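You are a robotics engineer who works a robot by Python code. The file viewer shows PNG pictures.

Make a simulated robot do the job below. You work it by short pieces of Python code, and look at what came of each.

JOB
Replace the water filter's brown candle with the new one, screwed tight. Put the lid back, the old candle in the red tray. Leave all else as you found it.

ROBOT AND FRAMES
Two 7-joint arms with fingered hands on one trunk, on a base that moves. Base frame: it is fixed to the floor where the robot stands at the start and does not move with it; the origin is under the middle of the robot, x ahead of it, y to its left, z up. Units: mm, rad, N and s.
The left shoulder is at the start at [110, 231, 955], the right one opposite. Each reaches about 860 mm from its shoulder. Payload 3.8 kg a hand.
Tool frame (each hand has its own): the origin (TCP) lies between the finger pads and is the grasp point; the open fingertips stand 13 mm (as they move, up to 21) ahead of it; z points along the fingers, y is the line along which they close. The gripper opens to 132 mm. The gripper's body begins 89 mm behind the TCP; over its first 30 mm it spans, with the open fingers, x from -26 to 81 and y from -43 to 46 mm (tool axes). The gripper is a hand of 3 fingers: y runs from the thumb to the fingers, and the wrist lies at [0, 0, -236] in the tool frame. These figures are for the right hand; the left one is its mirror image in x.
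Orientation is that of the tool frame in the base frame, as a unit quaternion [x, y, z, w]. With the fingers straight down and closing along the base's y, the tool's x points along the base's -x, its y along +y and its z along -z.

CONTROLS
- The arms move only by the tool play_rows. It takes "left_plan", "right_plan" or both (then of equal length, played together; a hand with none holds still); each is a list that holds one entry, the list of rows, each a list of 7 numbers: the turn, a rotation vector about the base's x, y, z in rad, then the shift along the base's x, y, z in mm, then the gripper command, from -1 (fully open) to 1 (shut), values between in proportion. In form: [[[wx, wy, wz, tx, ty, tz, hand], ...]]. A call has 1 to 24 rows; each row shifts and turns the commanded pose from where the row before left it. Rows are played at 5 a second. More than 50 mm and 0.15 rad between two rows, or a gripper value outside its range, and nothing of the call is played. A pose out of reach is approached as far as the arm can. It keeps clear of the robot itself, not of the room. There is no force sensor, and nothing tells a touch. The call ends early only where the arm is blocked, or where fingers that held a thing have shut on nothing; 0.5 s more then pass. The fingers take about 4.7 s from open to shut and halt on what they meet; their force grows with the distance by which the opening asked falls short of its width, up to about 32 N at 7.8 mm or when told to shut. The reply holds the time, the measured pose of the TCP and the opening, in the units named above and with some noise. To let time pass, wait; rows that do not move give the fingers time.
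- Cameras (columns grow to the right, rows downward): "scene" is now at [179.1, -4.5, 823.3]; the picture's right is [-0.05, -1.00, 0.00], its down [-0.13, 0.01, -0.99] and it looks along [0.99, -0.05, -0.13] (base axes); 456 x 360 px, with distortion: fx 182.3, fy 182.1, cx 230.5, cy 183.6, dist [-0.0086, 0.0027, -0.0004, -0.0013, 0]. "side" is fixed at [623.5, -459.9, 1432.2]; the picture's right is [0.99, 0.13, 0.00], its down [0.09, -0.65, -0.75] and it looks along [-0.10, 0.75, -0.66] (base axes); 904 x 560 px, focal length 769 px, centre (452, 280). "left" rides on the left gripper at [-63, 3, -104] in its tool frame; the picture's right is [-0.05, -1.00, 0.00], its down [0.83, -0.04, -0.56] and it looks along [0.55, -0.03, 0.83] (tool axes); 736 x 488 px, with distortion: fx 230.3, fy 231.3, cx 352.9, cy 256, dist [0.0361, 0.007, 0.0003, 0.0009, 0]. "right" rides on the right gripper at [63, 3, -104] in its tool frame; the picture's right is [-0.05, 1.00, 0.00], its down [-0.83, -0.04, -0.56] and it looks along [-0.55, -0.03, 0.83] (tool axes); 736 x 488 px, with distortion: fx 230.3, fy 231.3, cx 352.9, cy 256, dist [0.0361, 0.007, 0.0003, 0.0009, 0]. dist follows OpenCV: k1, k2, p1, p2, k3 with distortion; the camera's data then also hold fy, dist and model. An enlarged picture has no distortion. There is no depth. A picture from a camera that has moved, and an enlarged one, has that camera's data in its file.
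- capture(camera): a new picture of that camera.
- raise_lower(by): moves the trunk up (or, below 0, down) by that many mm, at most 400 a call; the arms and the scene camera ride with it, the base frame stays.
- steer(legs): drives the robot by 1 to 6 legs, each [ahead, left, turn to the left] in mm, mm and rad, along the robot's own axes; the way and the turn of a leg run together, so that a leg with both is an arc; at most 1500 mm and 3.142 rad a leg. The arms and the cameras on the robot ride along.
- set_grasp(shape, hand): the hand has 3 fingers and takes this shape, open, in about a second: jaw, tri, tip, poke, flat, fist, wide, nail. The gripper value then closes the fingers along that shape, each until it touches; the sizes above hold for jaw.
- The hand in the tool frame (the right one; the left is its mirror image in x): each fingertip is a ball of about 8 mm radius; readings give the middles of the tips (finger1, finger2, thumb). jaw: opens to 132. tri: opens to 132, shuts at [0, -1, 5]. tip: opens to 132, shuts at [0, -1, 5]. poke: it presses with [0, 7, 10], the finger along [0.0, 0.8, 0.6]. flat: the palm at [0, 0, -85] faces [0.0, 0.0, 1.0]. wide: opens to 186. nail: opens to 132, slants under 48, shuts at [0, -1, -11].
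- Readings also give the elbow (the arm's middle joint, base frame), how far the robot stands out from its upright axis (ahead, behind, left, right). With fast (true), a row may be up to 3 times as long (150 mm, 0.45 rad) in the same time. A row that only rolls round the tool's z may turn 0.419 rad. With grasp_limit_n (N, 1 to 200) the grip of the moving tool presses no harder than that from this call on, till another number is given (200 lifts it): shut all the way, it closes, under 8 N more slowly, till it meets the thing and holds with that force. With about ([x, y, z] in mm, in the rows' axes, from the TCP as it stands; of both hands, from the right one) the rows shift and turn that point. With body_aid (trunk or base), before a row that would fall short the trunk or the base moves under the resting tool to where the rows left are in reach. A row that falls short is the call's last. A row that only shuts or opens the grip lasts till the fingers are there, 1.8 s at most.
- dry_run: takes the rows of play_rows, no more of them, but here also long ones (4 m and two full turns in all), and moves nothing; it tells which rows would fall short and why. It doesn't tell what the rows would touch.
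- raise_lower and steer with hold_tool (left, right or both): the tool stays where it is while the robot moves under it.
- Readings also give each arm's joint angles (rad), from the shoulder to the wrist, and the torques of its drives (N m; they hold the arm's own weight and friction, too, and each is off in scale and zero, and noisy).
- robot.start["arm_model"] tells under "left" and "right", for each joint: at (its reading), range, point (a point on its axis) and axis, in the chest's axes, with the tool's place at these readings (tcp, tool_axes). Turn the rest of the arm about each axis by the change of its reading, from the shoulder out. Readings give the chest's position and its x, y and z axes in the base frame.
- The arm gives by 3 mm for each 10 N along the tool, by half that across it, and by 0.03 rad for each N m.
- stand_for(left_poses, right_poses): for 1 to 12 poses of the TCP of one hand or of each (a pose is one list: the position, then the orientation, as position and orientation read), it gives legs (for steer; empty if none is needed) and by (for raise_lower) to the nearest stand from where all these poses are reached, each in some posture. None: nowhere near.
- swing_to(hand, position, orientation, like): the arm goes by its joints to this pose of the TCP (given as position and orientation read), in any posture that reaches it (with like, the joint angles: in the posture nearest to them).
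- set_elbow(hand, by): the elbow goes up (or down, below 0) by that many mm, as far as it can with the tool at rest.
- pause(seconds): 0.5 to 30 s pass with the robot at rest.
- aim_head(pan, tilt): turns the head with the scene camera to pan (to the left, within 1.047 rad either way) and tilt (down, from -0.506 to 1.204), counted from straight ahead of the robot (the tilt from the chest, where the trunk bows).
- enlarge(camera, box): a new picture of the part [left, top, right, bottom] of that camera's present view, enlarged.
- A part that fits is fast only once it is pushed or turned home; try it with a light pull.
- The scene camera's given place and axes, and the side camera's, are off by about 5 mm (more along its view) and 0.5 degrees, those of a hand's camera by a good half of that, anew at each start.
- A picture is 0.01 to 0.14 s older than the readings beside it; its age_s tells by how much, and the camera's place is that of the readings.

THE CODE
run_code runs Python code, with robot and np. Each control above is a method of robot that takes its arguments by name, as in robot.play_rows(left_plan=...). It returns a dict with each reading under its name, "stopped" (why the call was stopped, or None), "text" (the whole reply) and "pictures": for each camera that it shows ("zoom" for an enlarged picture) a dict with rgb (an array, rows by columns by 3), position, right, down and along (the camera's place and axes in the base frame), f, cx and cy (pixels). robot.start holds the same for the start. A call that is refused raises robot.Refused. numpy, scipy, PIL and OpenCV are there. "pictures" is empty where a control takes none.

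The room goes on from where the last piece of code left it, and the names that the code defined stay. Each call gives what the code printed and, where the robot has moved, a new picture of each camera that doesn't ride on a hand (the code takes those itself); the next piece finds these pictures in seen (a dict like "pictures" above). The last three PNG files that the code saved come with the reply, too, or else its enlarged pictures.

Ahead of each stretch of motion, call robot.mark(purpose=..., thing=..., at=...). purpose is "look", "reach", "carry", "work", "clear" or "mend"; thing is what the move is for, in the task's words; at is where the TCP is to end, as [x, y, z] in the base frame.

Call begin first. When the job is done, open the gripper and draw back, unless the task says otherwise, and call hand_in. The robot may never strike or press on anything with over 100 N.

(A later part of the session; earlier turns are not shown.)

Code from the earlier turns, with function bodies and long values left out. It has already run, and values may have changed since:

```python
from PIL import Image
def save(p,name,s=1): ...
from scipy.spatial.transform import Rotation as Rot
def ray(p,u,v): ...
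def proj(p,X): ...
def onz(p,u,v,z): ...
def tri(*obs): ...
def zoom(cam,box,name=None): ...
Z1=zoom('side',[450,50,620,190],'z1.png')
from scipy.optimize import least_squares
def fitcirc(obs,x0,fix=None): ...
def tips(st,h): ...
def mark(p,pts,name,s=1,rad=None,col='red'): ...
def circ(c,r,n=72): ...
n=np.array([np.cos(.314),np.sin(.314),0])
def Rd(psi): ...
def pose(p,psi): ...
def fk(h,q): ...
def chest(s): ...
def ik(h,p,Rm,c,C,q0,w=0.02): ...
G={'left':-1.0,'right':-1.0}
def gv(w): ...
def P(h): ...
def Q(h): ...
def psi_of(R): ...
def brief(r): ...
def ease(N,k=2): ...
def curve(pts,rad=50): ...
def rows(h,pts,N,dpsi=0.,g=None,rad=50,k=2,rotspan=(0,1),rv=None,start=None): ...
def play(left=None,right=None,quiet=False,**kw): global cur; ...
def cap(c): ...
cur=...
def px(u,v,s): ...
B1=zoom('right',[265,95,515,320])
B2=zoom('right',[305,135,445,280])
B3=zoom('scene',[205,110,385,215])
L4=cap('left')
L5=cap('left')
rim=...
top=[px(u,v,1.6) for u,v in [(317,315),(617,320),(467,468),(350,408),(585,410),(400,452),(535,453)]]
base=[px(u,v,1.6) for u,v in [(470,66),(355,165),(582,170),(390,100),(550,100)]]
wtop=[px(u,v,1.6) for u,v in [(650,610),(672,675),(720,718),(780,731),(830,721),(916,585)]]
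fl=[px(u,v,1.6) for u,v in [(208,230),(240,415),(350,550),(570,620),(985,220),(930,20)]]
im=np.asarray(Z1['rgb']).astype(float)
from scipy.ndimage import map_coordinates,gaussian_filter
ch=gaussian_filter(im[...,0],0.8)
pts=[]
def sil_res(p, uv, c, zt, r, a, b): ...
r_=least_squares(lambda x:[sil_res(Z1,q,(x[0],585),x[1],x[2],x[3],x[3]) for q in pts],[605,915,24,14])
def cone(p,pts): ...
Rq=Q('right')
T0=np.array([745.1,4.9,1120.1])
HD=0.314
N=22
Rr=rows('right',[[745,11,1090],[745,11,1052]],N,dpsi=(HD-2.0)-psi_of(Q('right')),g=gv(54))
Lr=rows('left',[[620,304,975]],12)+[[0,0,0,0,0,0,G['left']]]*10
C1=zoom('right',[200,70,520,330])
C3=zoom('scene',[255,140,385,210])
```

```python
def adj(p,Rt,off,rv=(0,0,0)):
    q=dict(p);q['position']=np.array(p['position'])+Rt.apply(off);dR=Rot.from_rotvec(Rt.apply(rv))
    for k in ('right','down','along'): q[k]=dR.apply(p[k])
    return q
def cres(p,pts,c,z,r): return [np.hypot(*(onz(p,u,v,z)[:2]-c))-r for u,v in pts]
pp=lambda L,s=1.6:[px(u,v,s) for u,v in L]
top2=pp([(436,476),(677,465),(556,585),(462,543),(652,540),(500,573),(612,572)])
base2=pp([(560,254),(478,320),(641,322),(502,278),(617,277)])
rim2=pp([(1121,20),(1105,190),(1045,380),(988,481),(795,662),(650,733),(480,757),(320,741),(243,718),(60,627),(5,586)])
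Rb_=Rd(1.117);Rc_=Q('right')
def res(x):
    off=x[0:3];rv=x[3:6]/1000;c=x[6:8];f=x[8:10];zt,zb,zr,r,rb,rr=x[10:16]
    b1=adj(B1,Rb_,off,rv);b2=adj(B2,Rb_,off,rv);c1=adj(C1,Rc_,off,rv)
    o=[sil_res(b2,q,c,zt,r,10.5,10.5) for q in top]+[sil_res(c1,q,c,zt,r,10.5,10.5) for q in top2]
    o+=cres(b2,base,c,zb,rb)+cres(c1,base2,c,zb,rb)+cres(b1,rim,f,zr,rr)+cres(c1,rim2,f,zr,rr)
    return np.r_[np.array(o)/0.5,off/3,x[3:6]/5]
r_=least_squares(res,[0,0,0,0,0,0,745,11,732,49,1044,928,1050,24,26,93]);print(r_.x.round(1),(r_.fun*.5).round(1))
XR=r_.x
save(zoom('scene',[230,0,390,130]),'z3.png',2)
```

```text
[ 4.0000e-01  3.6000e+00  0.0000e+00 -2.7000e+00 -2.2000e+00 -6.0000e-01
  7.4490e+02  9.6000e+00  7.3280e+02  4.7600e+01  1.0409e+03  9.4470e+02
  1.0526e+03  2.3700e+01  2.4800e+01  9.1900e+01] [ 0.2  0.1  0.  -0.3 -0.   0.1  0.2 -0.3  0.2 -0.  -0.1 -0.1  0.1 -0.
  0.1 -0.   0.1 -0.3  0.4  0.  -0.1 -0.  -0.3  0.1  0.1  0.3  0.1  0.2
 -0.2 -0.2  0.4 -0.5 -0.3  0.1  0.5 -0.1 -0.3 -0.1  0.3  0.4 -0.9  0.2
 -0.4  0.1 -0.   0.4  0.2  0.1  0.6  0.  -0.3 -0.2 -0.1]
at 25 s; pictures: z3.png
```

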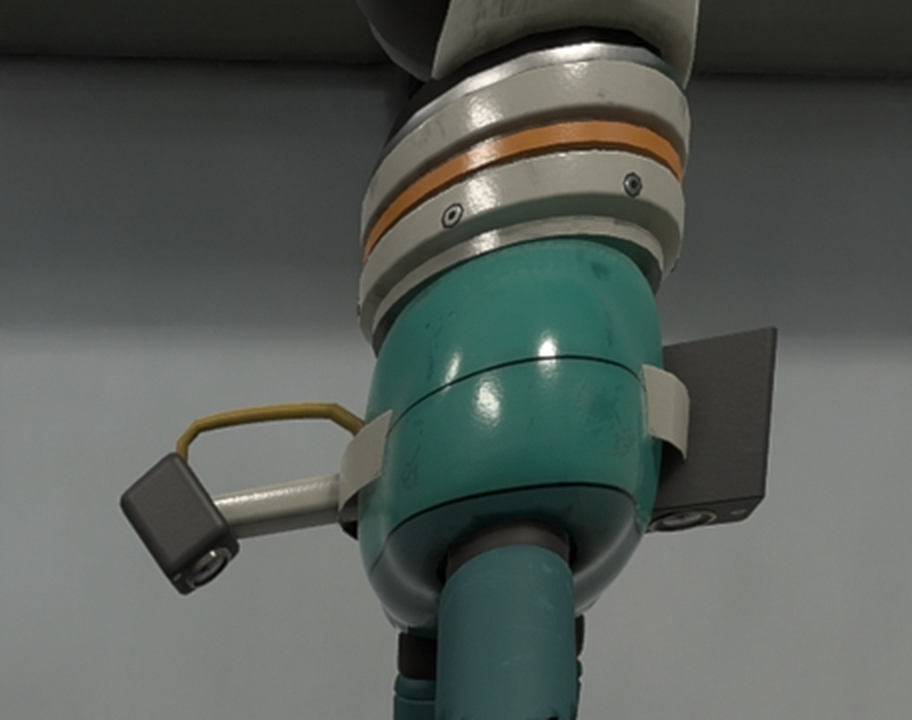

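```python
C4=zoom('scene',[280,150,360,205]);save(C4,'z3.png',2.5)
# heights of features on known circles
def zat(p,uv,c,r,far):
    o,d=ray(p,*uv);a=d[:2]@d[:2];e=o[:2]-c;b=2*e@d[:2];cc=e@e-r*r
    t=(-b+(1 if far else -1)*np.sqrt(b*b-4*a*cc))/(2*a);return (o+t*d).round(1)
F=XR[8:10];Cc=XR[6:8]
print('rim far',[zat(C3,px(u,v,2.5),F,91.5,1) for u,v in [(100,459),(330,462),(700,484)]])
print('rim near',[zat(C3,px(u,v,2.5),F,90,0) for u,v in [(100,610),(400,621),(650,622)]])
for zt in (1036,1038,1040,1042): print(zt,[round(sil_res(C3,px(u,v,2.5),Cc,zt,23.8,10.5,10.5),1) for u,v in [(361,618),(400,587),(445,577),(620,589),(660,604),(683,620)]],[round(sil_res(B3,px(u,v,2.5),Cc,zt,23.8,10.5,10.5),1) for u,v in [(580,646),(620,622),(680,618),(760,627),(808,648)]])
print((proj(C4,tips(cur,'right'))+.5)*2.5-.5,tips(cur,'right'),C4['position'],C4['f'])
Lv=cap('left');save(Lv,'l.png',1.5)
```

```text
rim far [array([ 819.9,   75.4, 1050.1]), array([ 822.8,   31.4, 1050.3]), array([ 788.7,  -24.8, 1051. ])]
rim near [array([ 643.9,   61.7, 1051.3]), array([ 643.6,   35.7, 1051.6]), array([ 649.1,   14.5, 1051.6])]
1036 [np.float64(0.2), np.float64(1.8), np.float64(2.5), np.float64(3.0), np.float64(3.0), np.float64(2.9)] [np.float64(0.2), np.float64(2.1), np.float64(2.7), np.float64(2.8), np.float64(2.8)]
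1038 [np.float64(-1.0), np.float64(-0.1), np.float64(0.5), np.float64(1.1), np.float64(1.2), np.float64(1.4)] [np.float64(-1.2), np.float64(0.1), np.float64(0.7), np.float64(0.9), np.float64(1.3)]
1040 [np.float64(-2.0), np.float64(-1.9), np.float64(-1.4), np.float64(-0.9), np.float64(-0.5), np.float64(0.1)] [np.float64(-2.3), np.float64(-1.8), np.float64(-1.3), np.float64(-1.1), np.float64(-0.1)]
1042 [np.float64(-2.6), np.float64(-3.7), np.float64(-3.4), np.float64(-2.8), np.float64(-2.1), np.float64(-1.0)] [np.float64(-3.1), np.float64(-3.7), np.float64(-3.3), np.float64(-3.0), np.float64(-1.2)]
[[339.64293993 514.69816389]
 [607.74552798 527.23646416]
 [502.48495722 613.95224238]] [[ 780.55906608   18.13426471 1045.90839679]
 [ 776.59574692   -6.37189982 1045.90956901]
 [ 708.94424882   14.40268746 1046.74103129]] [ 496.8   50.9 1078. ] 1029.0
at 25 s; pictures: z3.png, l.png
```

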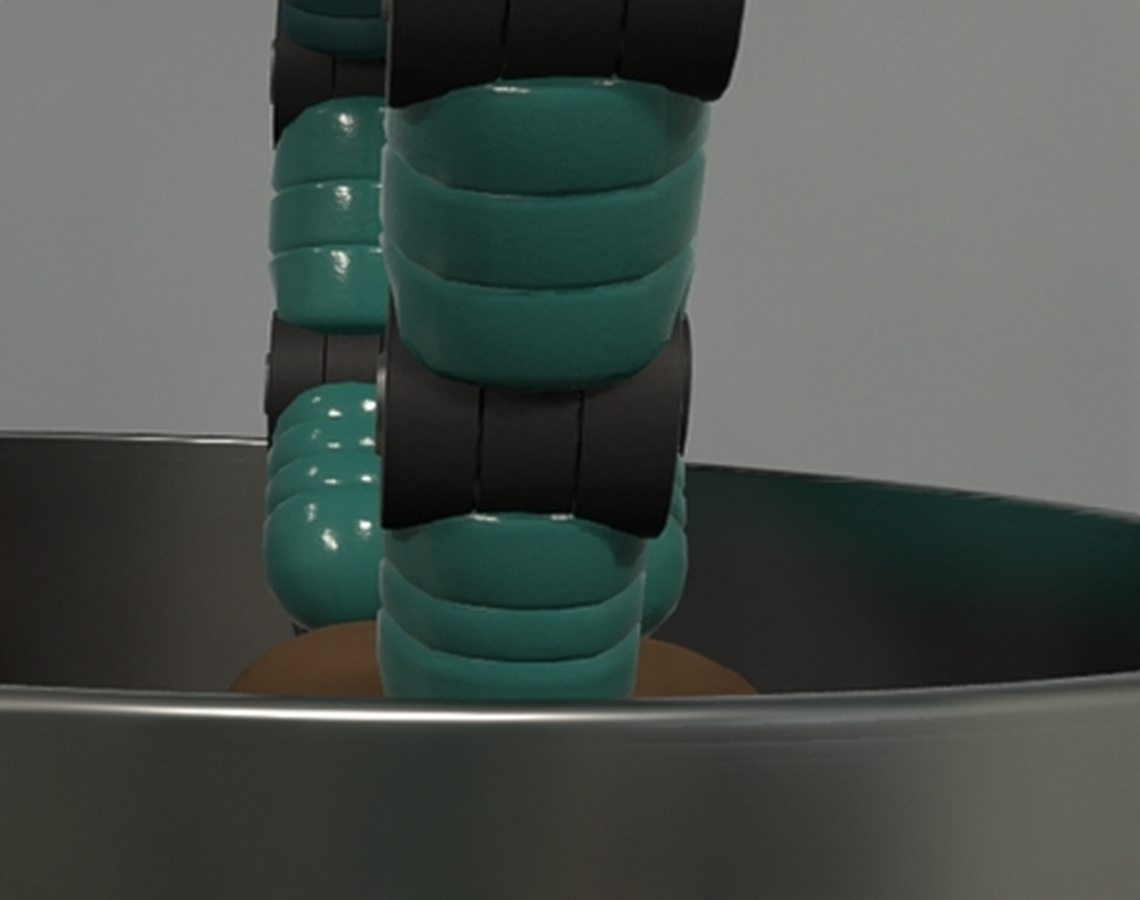

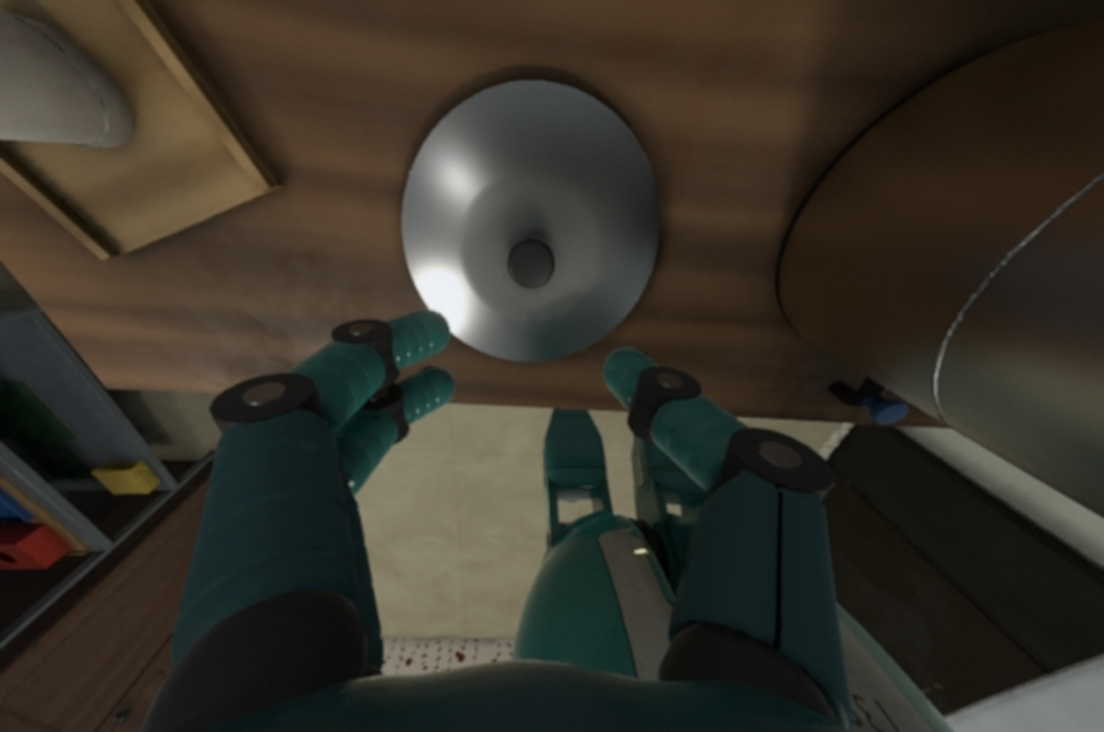

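```python
print(C1['position']-Rc_.apply([63,3,-104]))
ref=zoom('scene',[200,160,400,360]);refD=zoom('side',[480,330,760,520])
robot.mark(purpose='reach',thing='brown candle',at=[745,10,1042])
play(right=[[0,0,a,dx,dy,dz,gv(51)] for a,dx,dy,dz in [(.1,.2,-.4,-1.5),(.1,.1,-.4,-3),(.02,0,0,-3),(0,0,0,-2)]])
E0=zoom('right',[200,70,520,330])
play(right=[[0,0,0,0,0,0,1]],grasp_limit_n=200)
print(cur['right_fingertips'])
E1=zoom('right',[200,70,520,330]);T1=zoom('right',[315,185,400,275])
robot.mark(purpose='work',thing='brown candle',at=[745,10,1042])
play(right=[[0,0,a,0,0,0,1] for a in (.05,.08,.1,.1)])
print(cur['right_fingertips'])
E2=zoom('right',[200,70,520,330]);T2=zoom('right',[315,185,400,275])
def stack(ps,name,cols=2,s=1):
    ims=[np.asarray(p['rgb'] if isinstance(p,dict) else p).astype('uint8') for p in ps]
    H=max(i.shape[0] for i in ims);W=max(i.shape[1] for i in ims);R_=-(-len(ims)//cols)
    o=np.zeros((H*R_,W*cols,3),'uint8')
    for k,i in enumerate(ims): o[k//cols*H:k//cols*H+i.shape[0],k%cols*W:k%cols*W+i.shape[1]]=i
    save({'rgb':o},name,s)
stack([E1,E2,T1,T2],'z1.png');stack([refD,zoom('side',[480,330,760,520])],'z2.png',s=.8)
```

```text
[ 744.24856719   11.22237295 1050.35770641]
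stopped None t 26.2
left [619.7, 304.9, 973.7] psi 0.319 z [ 0.  0. -1.] w 55.8 q [1.972, 1.276, -1.695, 2.105, -1.34, 1.276, -0.403] tau [11.99, 2.07, 5.7, -1.65, 0.03, 0.02, 0.03]
right [745.3, 10.1, 1040.4] psi -1.468 z [ 0.    -0.003 -1.   ] w 50.7 q [2.072, 1.052, -1.571, 1.892, 1.943, -1.421, 1.433] tau [18.1, 2.07, 5.67, -1.07, 0.1, -0.17, -0.13]
stopped None t 27.5
left [619.5, 304.8, 973.7] psi 0.319 z [ 0.  0. -1.] w 55.8 q [1.972, 1.276, -1.695, 2.105, -1.34, 1.276, -0.403] tau [12.02, 2.26, 5.64, -1.76, 0.05, 0.01, 0.04]
right [743.6, 12.2, 1041.8] psi -1.470 z [ 0.    -0.006 -1.   ] w 34.5 q [2.072, 1.054, -1.571, 1.894, 1.943, -1.421, 1.435] tau [18.62, 2.79, 5.75, -0.8, -0.07, -0.1, -0.04]
[[12.0, 24.4, 5.1], [-12.1, 23.6, 4.8], [-0.2, -26.8, 3.7]]
stopped None t 28.7
left [619.6, 304.8, 973.6] psi 0.319 z [ 0.  0. -1.] w 55.8 q [1.969, 1.274, -1.696, 2.103, -1.34, 1.276, -0.405] tau [12.36, 2.48, 5.72, -1.76, 0.02, 0.06, 0.03]
right [745.9, 11.0, 1043.1] psi -1.143 z [ 0.006 -0.002 -1.   ] w 34.4 q [2.051, 1.052, -1.546, 1.894, 1.929, -1.435, 1.115] tau [18.07, 1.96, 6.26, -0.99, 0.11, -0.28, -0.41]
[[12.0, 24.4, 5.1], [-12.1, 23.6, 4.8], [0.1, -27.0, 2.9]]
at 29 s; pictures: scene, side, z1.png, z2.png
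```

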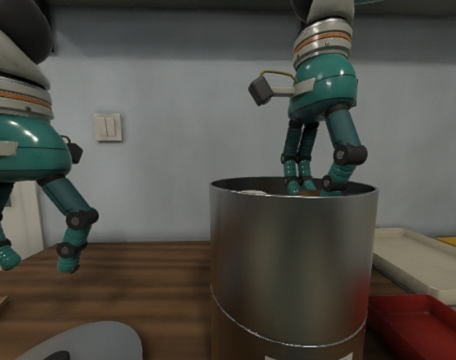

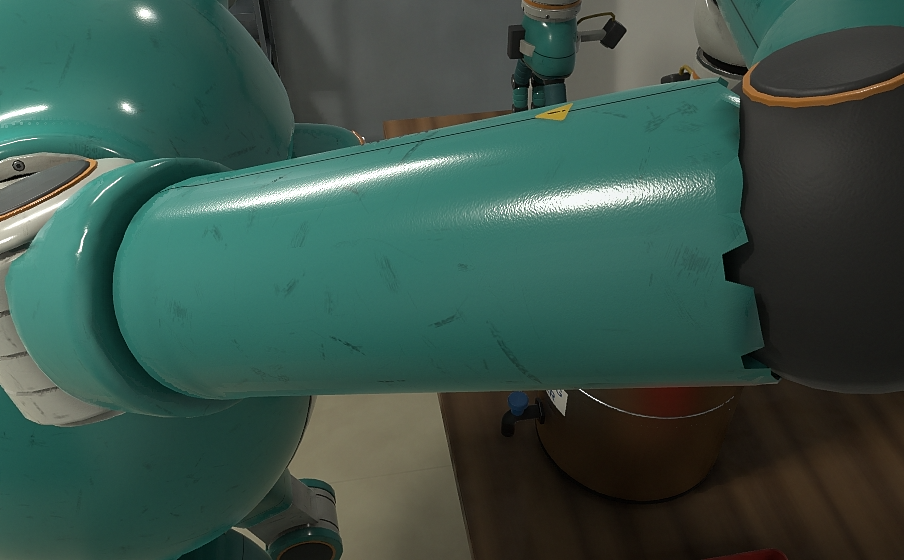

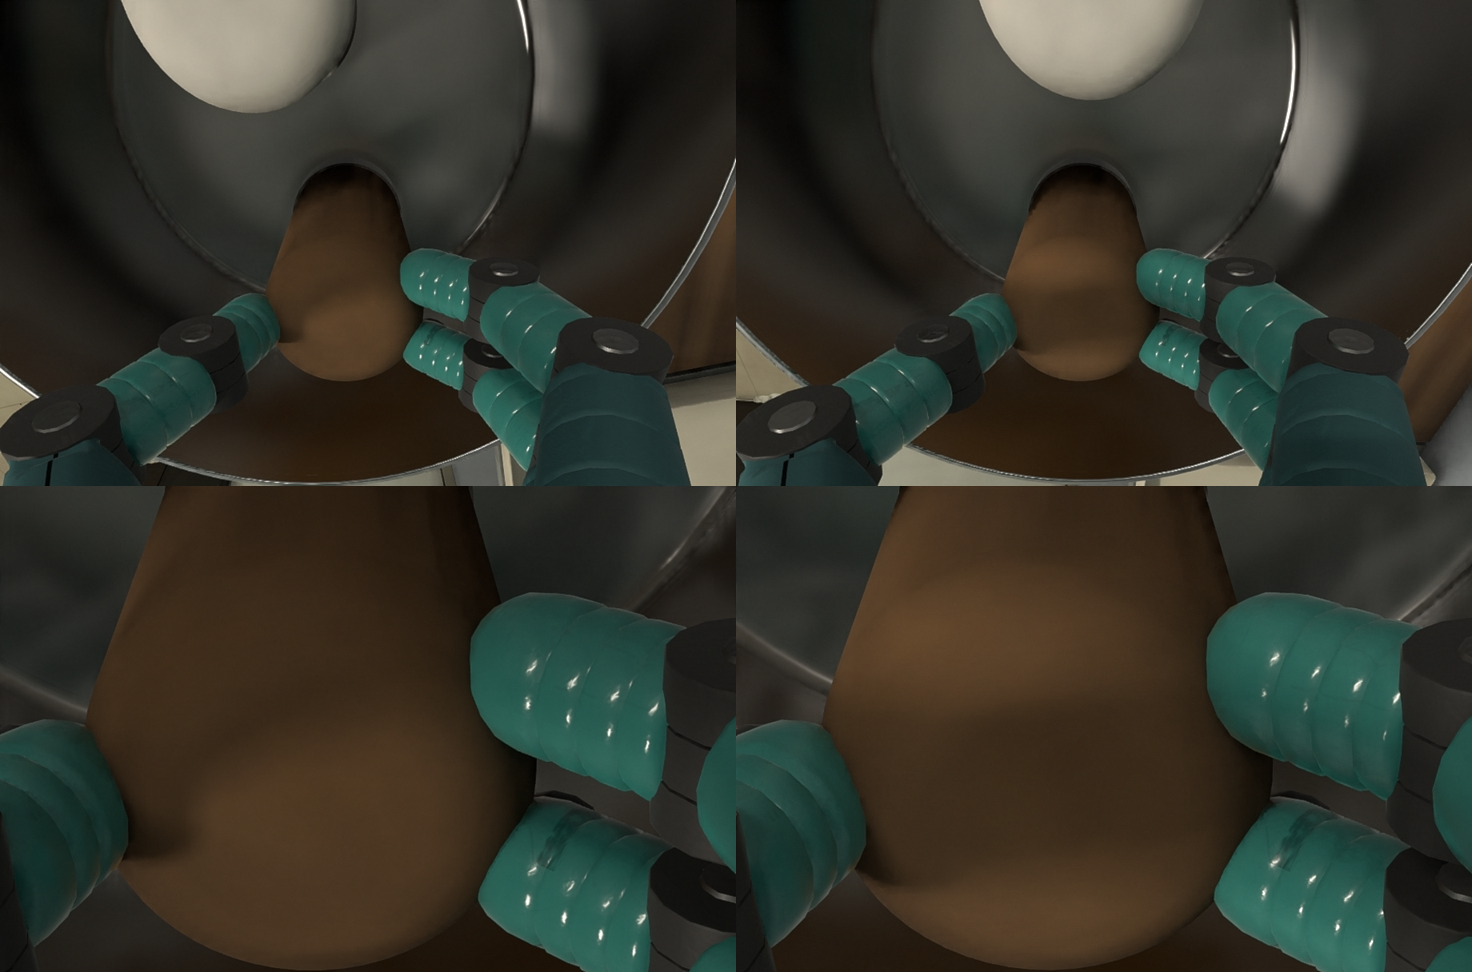

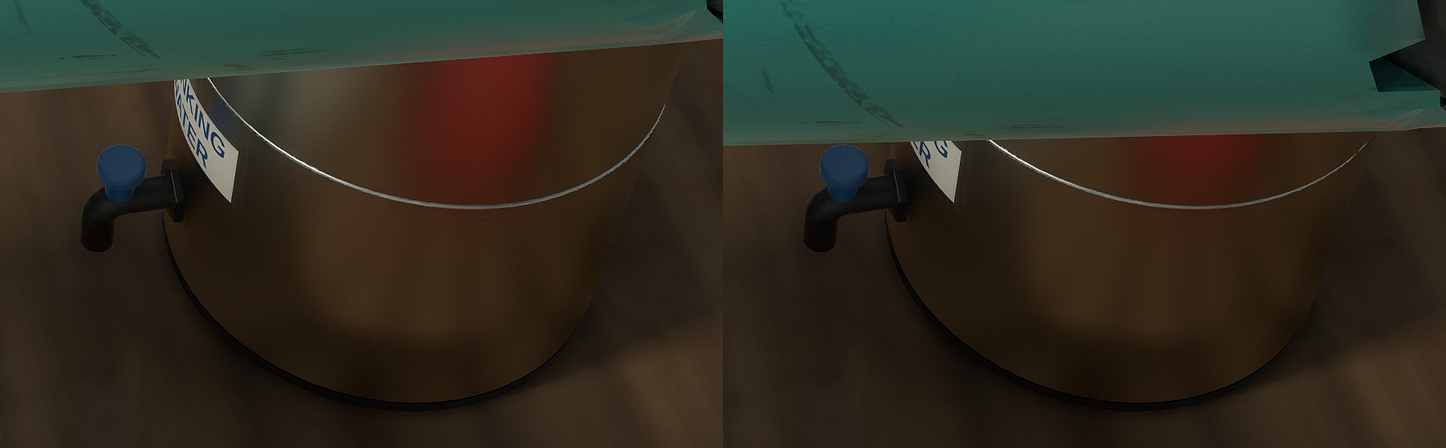

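```python
def hp(p,s1=2.5,s2=14,k=3000):
    a=np.log(np.asarray(p['rgb'] if isinstance(p,dict) else p).astype(float).sum(2)+5);d=gaussian_filter(a,s1)-gaussian_filter(a,s2)
    return np.repeat(np.clip(128+k*d,0,255)[...,None],3,2)
big=lambda a,s:np.asarray(Image.fromarray(np.asarray(a).astype('uint8')).resize((int(a.shape[1]*s),int(a.shape[0]*s)),Image.BICUBIC))
stack([hp(T1),hp(T2),hp(big(E1['rgb'][150:270,260:440],4),3,18,1500),hp(big(E2['rgb'][150:270,260:440],4),3,18,1500)],'z1.png')
C5=zoom('scene',[270,130,385,205]);mark(C5,tips(cur,'right'),'z3.png',2.5,rad=8)
```

```text
at 29 s; pictures: z1.png, z3.png
```

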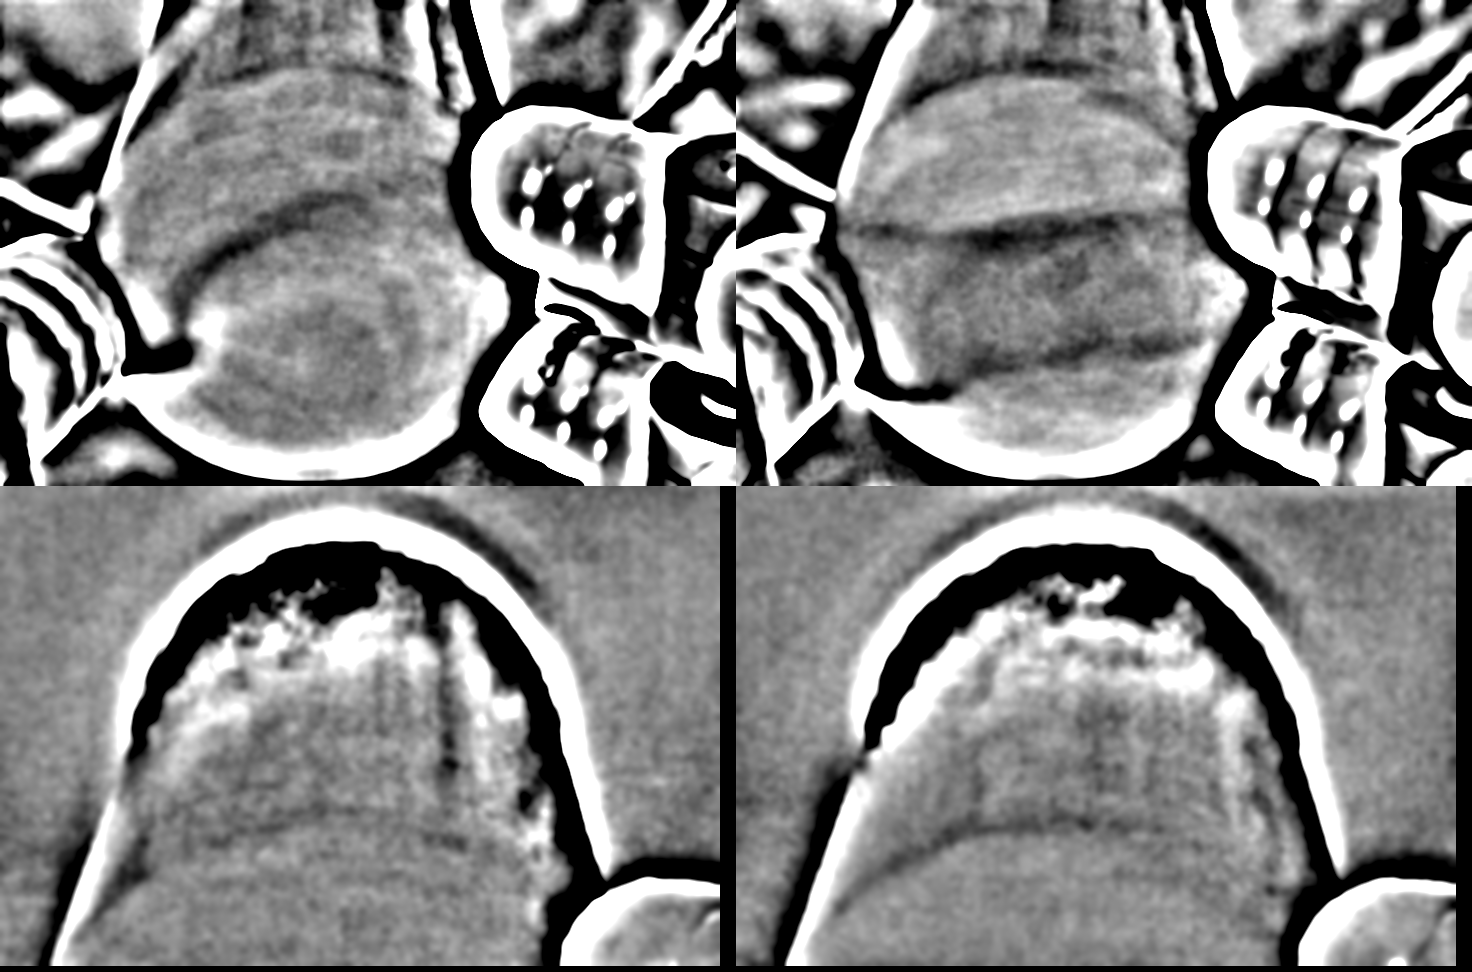

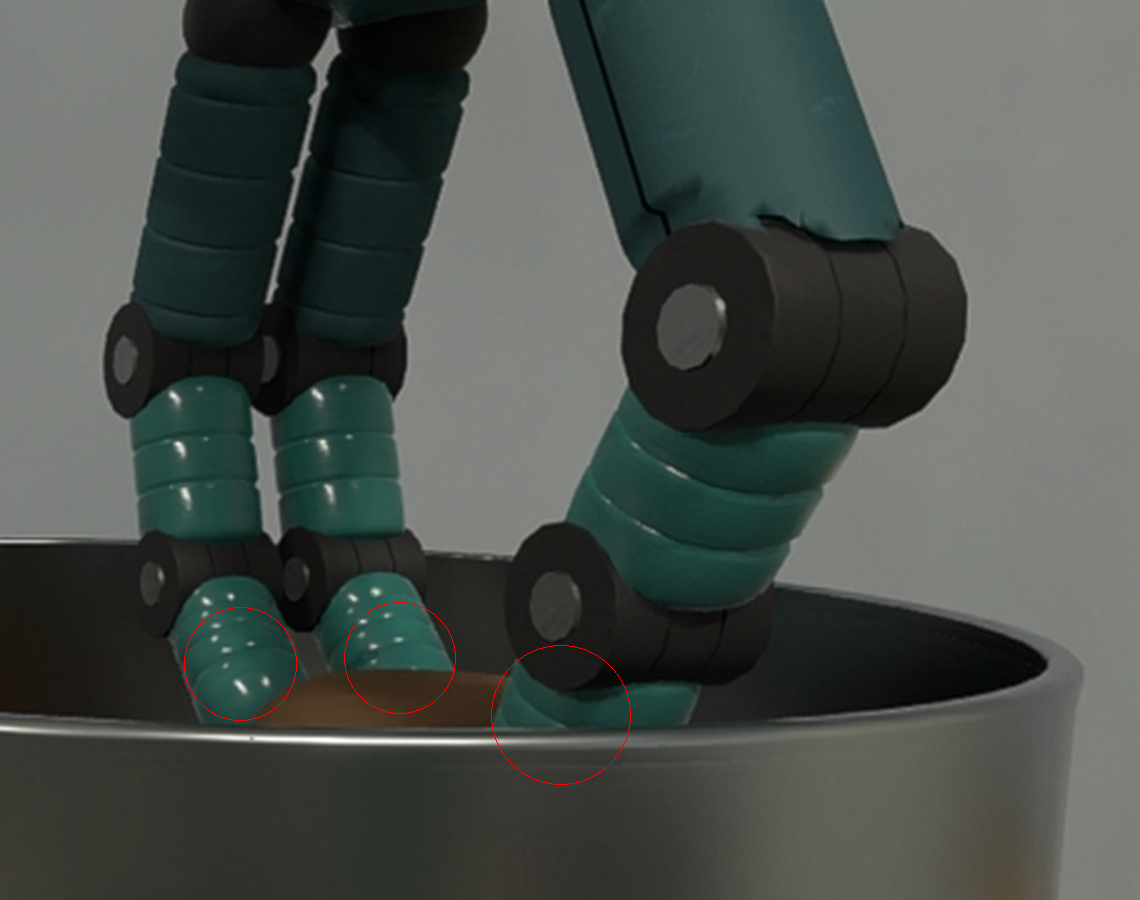

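```python
HB=[280,170,350,205]
H0=zoom('scene',HB)
robot.mark(purpose='work',thing='brown candle',at=[745,10,1042])
play(right=[[0,0,a,0,0,0,1] for a in (.1,.2,.25,.25,.25,.2,.15)])
print(cur['right_fingertips'])
H1=zoom('scene',HB);T3=zoom('right',[315,185,400,275]);E3=zoom('right',[200,70,520,330])
stack([H0,H1],'z2.png',s=1.6);stack([E3,T3],'z1.png')
C5=zoom('scene',[270,130,385,205]);save(C5,'z3.png',2)
```

```text
stopped None t 30.6
left [619.3, 304.5, 973.7] psi 0.319 z [ 0.  0. -1.] w 55.8 q [1.967, 1.272, -1.696, 2.103, -1.34, 1.274, -0.405] tau [12.39, 2.6, 5.76, -1.74, 0.03, 0.03, 0.04]
right [745.4, 9.8, 1043.0] psi 0.267 z [-0.001  0.004 -1.   ] w 34.4 q [1.937, 1.045, -1.4, 1.888, 1.876, -1.52, -0.272] tau [17.29, 2.51, 6.04, -1.01, -0.42, 0.63, -0.24]
[[12.2, 23.0, 4.5], [-12.1, 23.6, 4.8], [0.1, -27.0, 2.9]]
at 31 s; pictures: scene, side, z2.png, z1.png, z3.png
```

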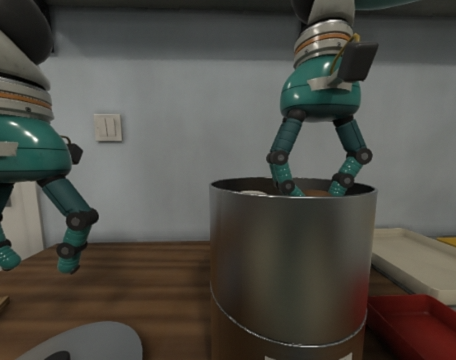

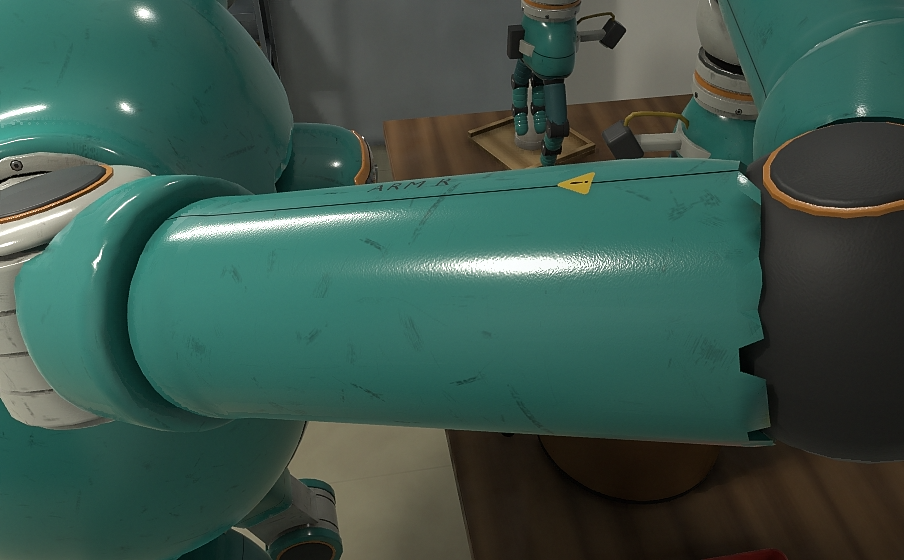

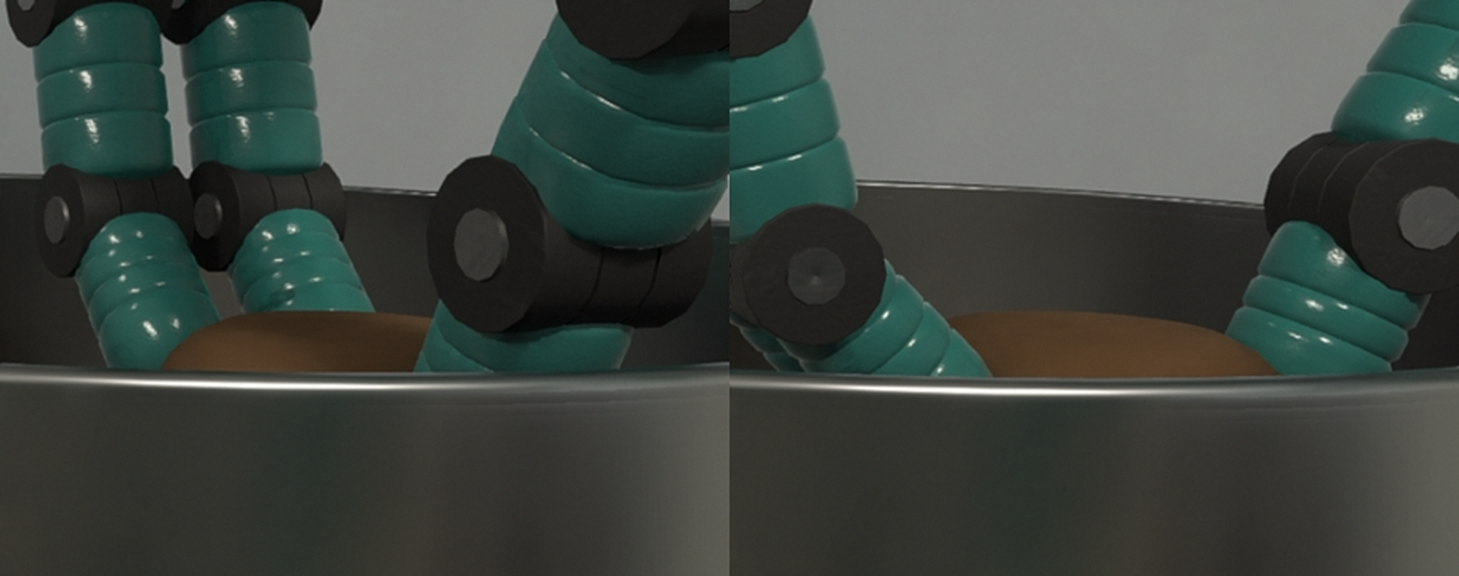

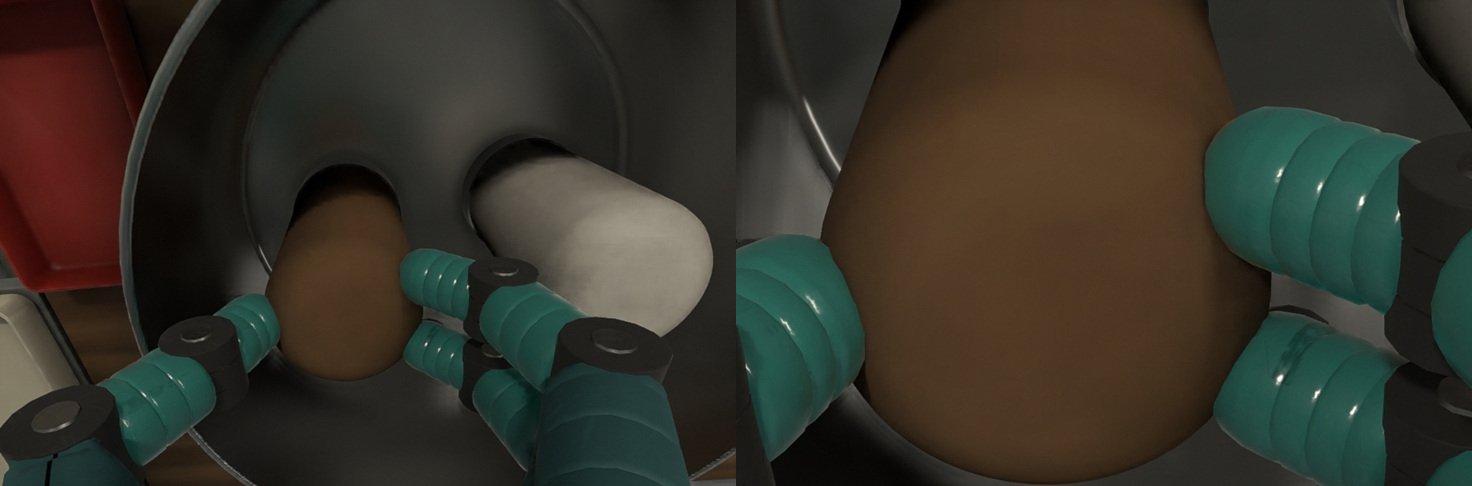

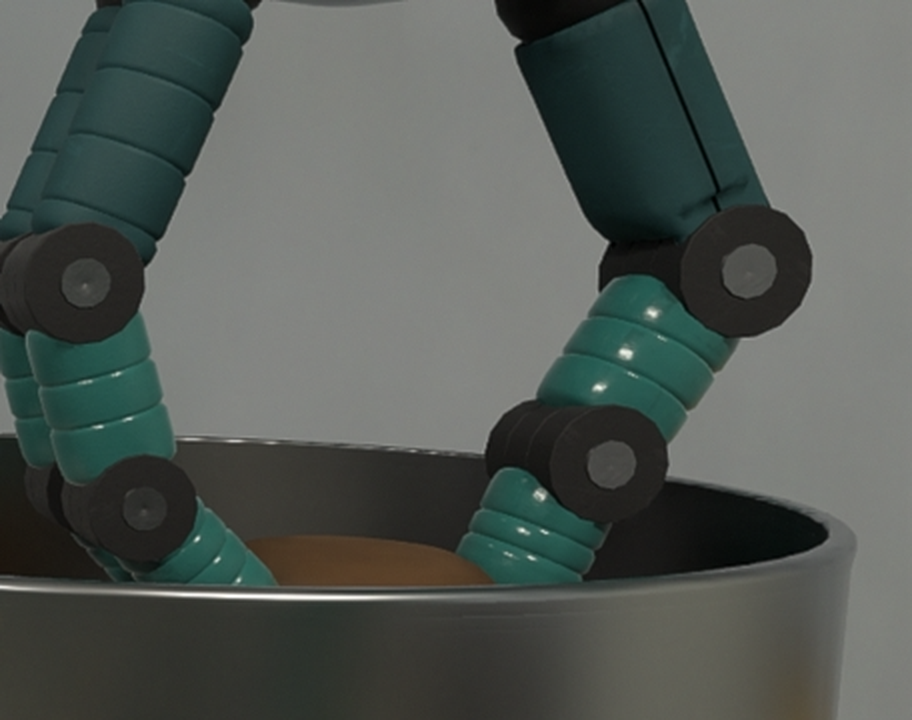

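```python
robot.mark(purpose='work',thing='brown candle',at=[745,10,1044])
play(right=[[0,0,a,0,-0.4*a,0.6*a,1] for a in (.12,.25,.3,.3,.3,.28,.2,.12)])
print(cur['right_fingertips'])
H2=zoom('scene',HB);T4=zoom('right',[315,185,400,275]);E4=zoom('right',[200,70,520,330])
stack([H1,H2],'z2.png',s=1.6);stack([E4,T4],'z1.png')
```

```text
stopped None t 32.6
left [620.0, 304.6, 973.5] psi 0.319 z [ 0.  0. -1.] w 55.8 q [1.967, 1.271, -1.698, 2.101, -1.34, 1.274, -0.407] tau [12.62, 2.71, 5.81, -1.61, 0.05, 0.07, 0.07]
right [747.9, 8.8, 1042.8] psi 2.138 z [ 0.002 -0.005 -1.   ] w 34.2 q [1.826, 1.019, -1.248, 1.881, 1.817, -1.623, -2.119] tau [19.55, 1.59, 7.01, 0.25, 0.47, 0.67, -0.22]
[[11.0, 24.2, 4.8], [-12.1, 23.6, 4.8], [0.3, -25.9, 4.2]]
at 33 s; pictures: scene, side, z2.png, z1.png
```

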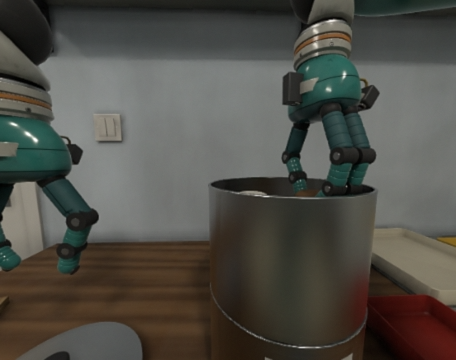

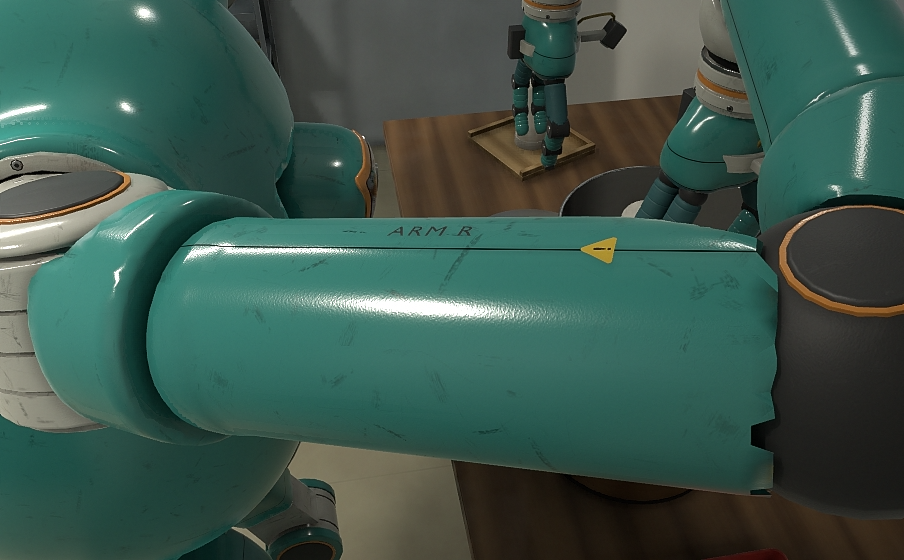

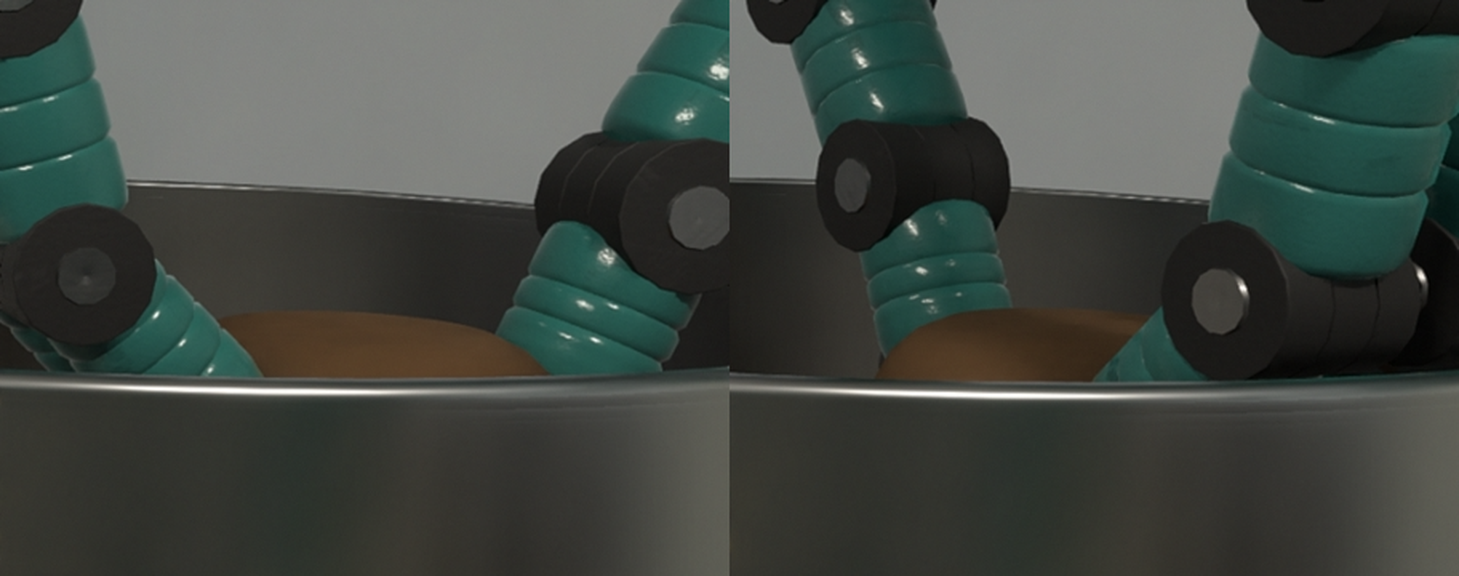

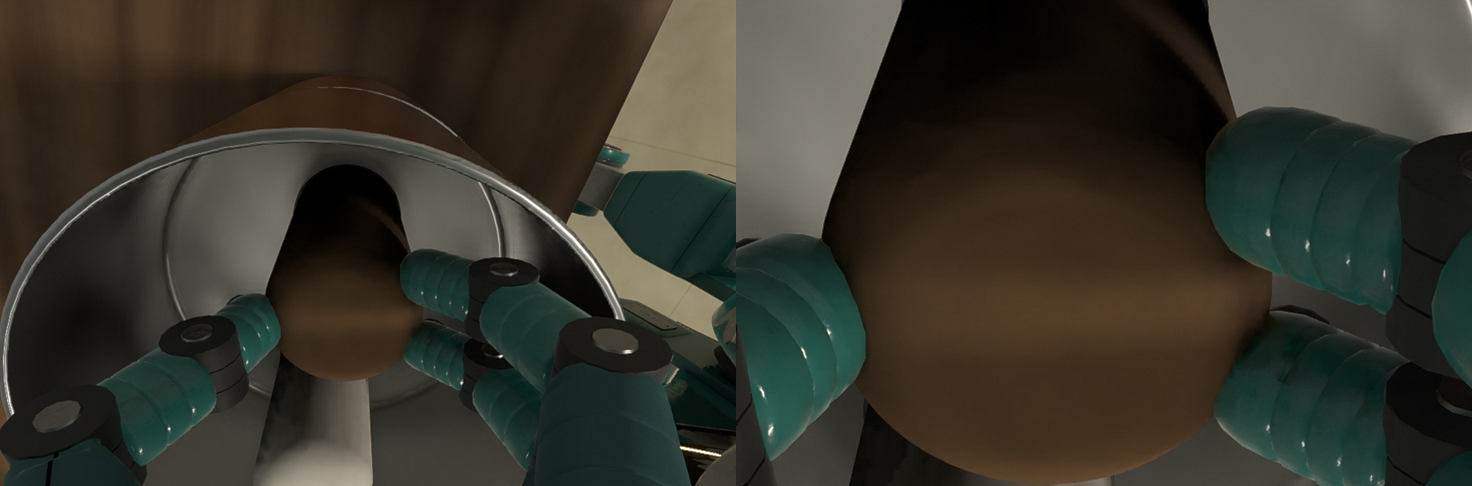

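```python
def wind(dpsi,w,dz=0,lift=7,N=12,dxy=(0,0)):
    e=ease(N,2);z=dz*e+lift*np.sin(np.pi*e)**.7 if lift else dz*e
    z=np.nan_to_num(z,nan=dz);z[-1]=dz
    return [[0,0,float(dpsi*(e[i+1]-e[i])),float(dxy[0]*(e[i+1]-e[i])),float(dxy[1]*(e[i+1]-e[i])),float(z[i+1]-z[i]),w] for i in range(N)]
robot.mark(purpose='reach',thing='brown candle',at=[746,10,1040])
play(right=[[0,0,0,0,0,0,gv(46)]]+wind(-3.56,gv(50),dz=-3.3,dxy=(0.5,0.5)))
play(right=[[0,0,0,0,0,0,1]])
print(cur['right_fingertips'])
robot.mark(purpose='work',thing='brown candle',at=[746,10,1041])
play(right=wind(1.1,1,dz=0.8,lift=0,N=6))
print(cur['right_fingertips'])
H3=zoom('scene',HB);T5=zoom('right',[315,185,400,275]);E5=zoom('right',[200,70,520,330])
stack([H2,H3],'z2.png',s=1.6);stack([E5,T5],'z1.png')
C5=zoom('scene',[270,130,385,205]);save(C5,'z3.png',2)
```

```text
Traceback (most recent call last):
  File "code28", line 7, in <module>
    play(right=[[0,0,0,0,0,0,gv(46)]]+wind(-3.56,gv(50),dz=-3.3,dxy=(0.5,0.5)))
    ~~~~^^^^^^^^^^^^^^^^^^^^^^^^^^^^^^^^^^^^^^^^^^^^^^^^^^^^^^^^^^^^^^^^^^^^^^^
  File "code11", line 44, in play
    cur=robot.play_rows(**a,**kw)
Refused: row 11 steps farther than a row can; nothing moved
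at 33 s; pictures: scene, side
```

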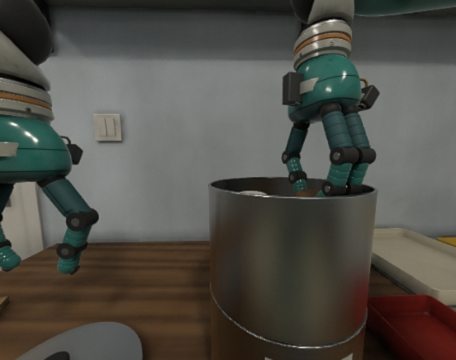

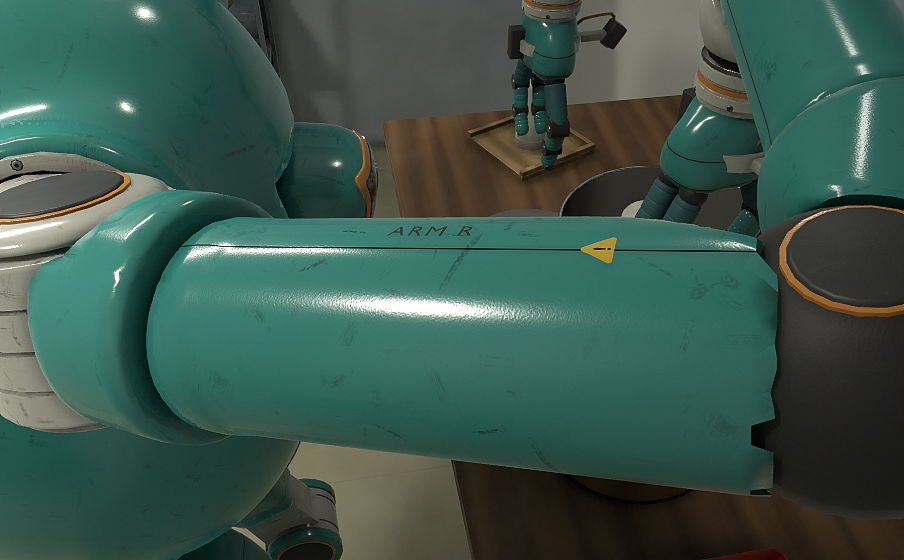

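```python
def wind(dpsi,w,dzs,dxy=(0,0)):
    N=len(dzs);e=ease(N,2)
    return [[0,0,float(dpsi*(e[i+1]-e[i])),float(dxy[0]*(e[i+1]-e[i])),float(dxy[1]*(e[i+1]-e[i])),float(dzs[i]),w] for i in range(N)]
robot.mark(purpose='reach',thing='brown candle',at=[746,10,1040])
play(right=[[0,0,0,0,0,0,gv(46)]]+wind(-3.56,gv(50),[2,1.5,1.2,.5,0,0,0,-.5,-1.6,-1.7,-1.7,-3],dxy=(0.5,0.5)))
play(right=[[0,0,0,0,0,0,1]])
print(cur['right_fingertips'])
robot.mark(purpose='work',thing='brown candle',at=[746,10,1041])
play(right=wind(1.1,1,[.13]*6))
print(cur['right_fingertips'])
H3=zoom('scene',HB);T5=zoom('right',[315,185,400,275]);E5=zoom('right',[200,70,520,330])
stack([H2,H3],'z2.png',s=1.6);stack([E5,T5],'z1.png')
C5=zoom('scene',[270,130,385,205]);save(C5,'z3.png',2)
```

```text
stopped None t 36.3
left [619.7, 305.0, 974.1] psi 0.319 z [ 0.002  0.    -1.   ] w 55.8 q [1.974, 1.278, -1.693, 2.107, -1.339, 1.278, -0.403] tau [11.64, 1.94, 5.63, -1.85, 0.05, -0.03, -0.01]
right [747.9, 10.6, 1038.9] psi -1.425 z [-0.001 -0.002 -1.   ] w 49.5 q [2.086, 1.056, -1.595, 1.892, 1.95, -1.403, 1.382] tau [17.68, 2.44, 5.96, -1.01, 0.1, -0.21, -0.18]
stopped None t 37.4
left [619.5, 304.8, 973.6] psi 0.319 z [ 0.  0. -1.] w 55.8 q [1.974, 1.276, -1.695, 2.107, -1.339, 1.278, -0.403] tau [11.99, 2.04, 5.75, -1.75, 0.0, 0.03, 0.02]
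right [747.6, 10.5, 1038.9] psi -1.424 z [ 0.  0. -1.] w 38.5 q [2.084, 1.054, -1.593, 1.892, 1.95, -1.405, 1.379] tau [18.18, 2.6, 5.45, -0.77, -0.03, -0.11, -0.06]
[[12.1, 26.6, 5.0], [-12.1, 26.1, 4.7], [-0.5, -27.0, 3.6]]
stopped None t 39.0
left [619.7, 304.4, 973.4] psi 0.319 z [ 0.  0. -1.] w 55.8 q [1.972, 1.276, -1.695, 2.105, -1.34, 1.276, -0.403] tau [12.34, 2.47, 5.79, -1.71, 0.04, 0.04, 0.03]
right [748.1, 10.3, 1039.3] psi -0.325 z [ 0.006 -0.003 -1.   ] w 38.4 q [2.0, 1.051, -1.484, 1.894, 1.899, -1.471, 0.311] tau [18.23, 0.69, 7.15, -0.78, 0.42, 1.0, -0.25]
[[12.0, 25.5, 5.2], [-12.1, 26.1, 4.7], [-0.5, -27.0, 3.6]]
at 39 s; pictures: scene, side, z2.png, z1.png, z3.png
```

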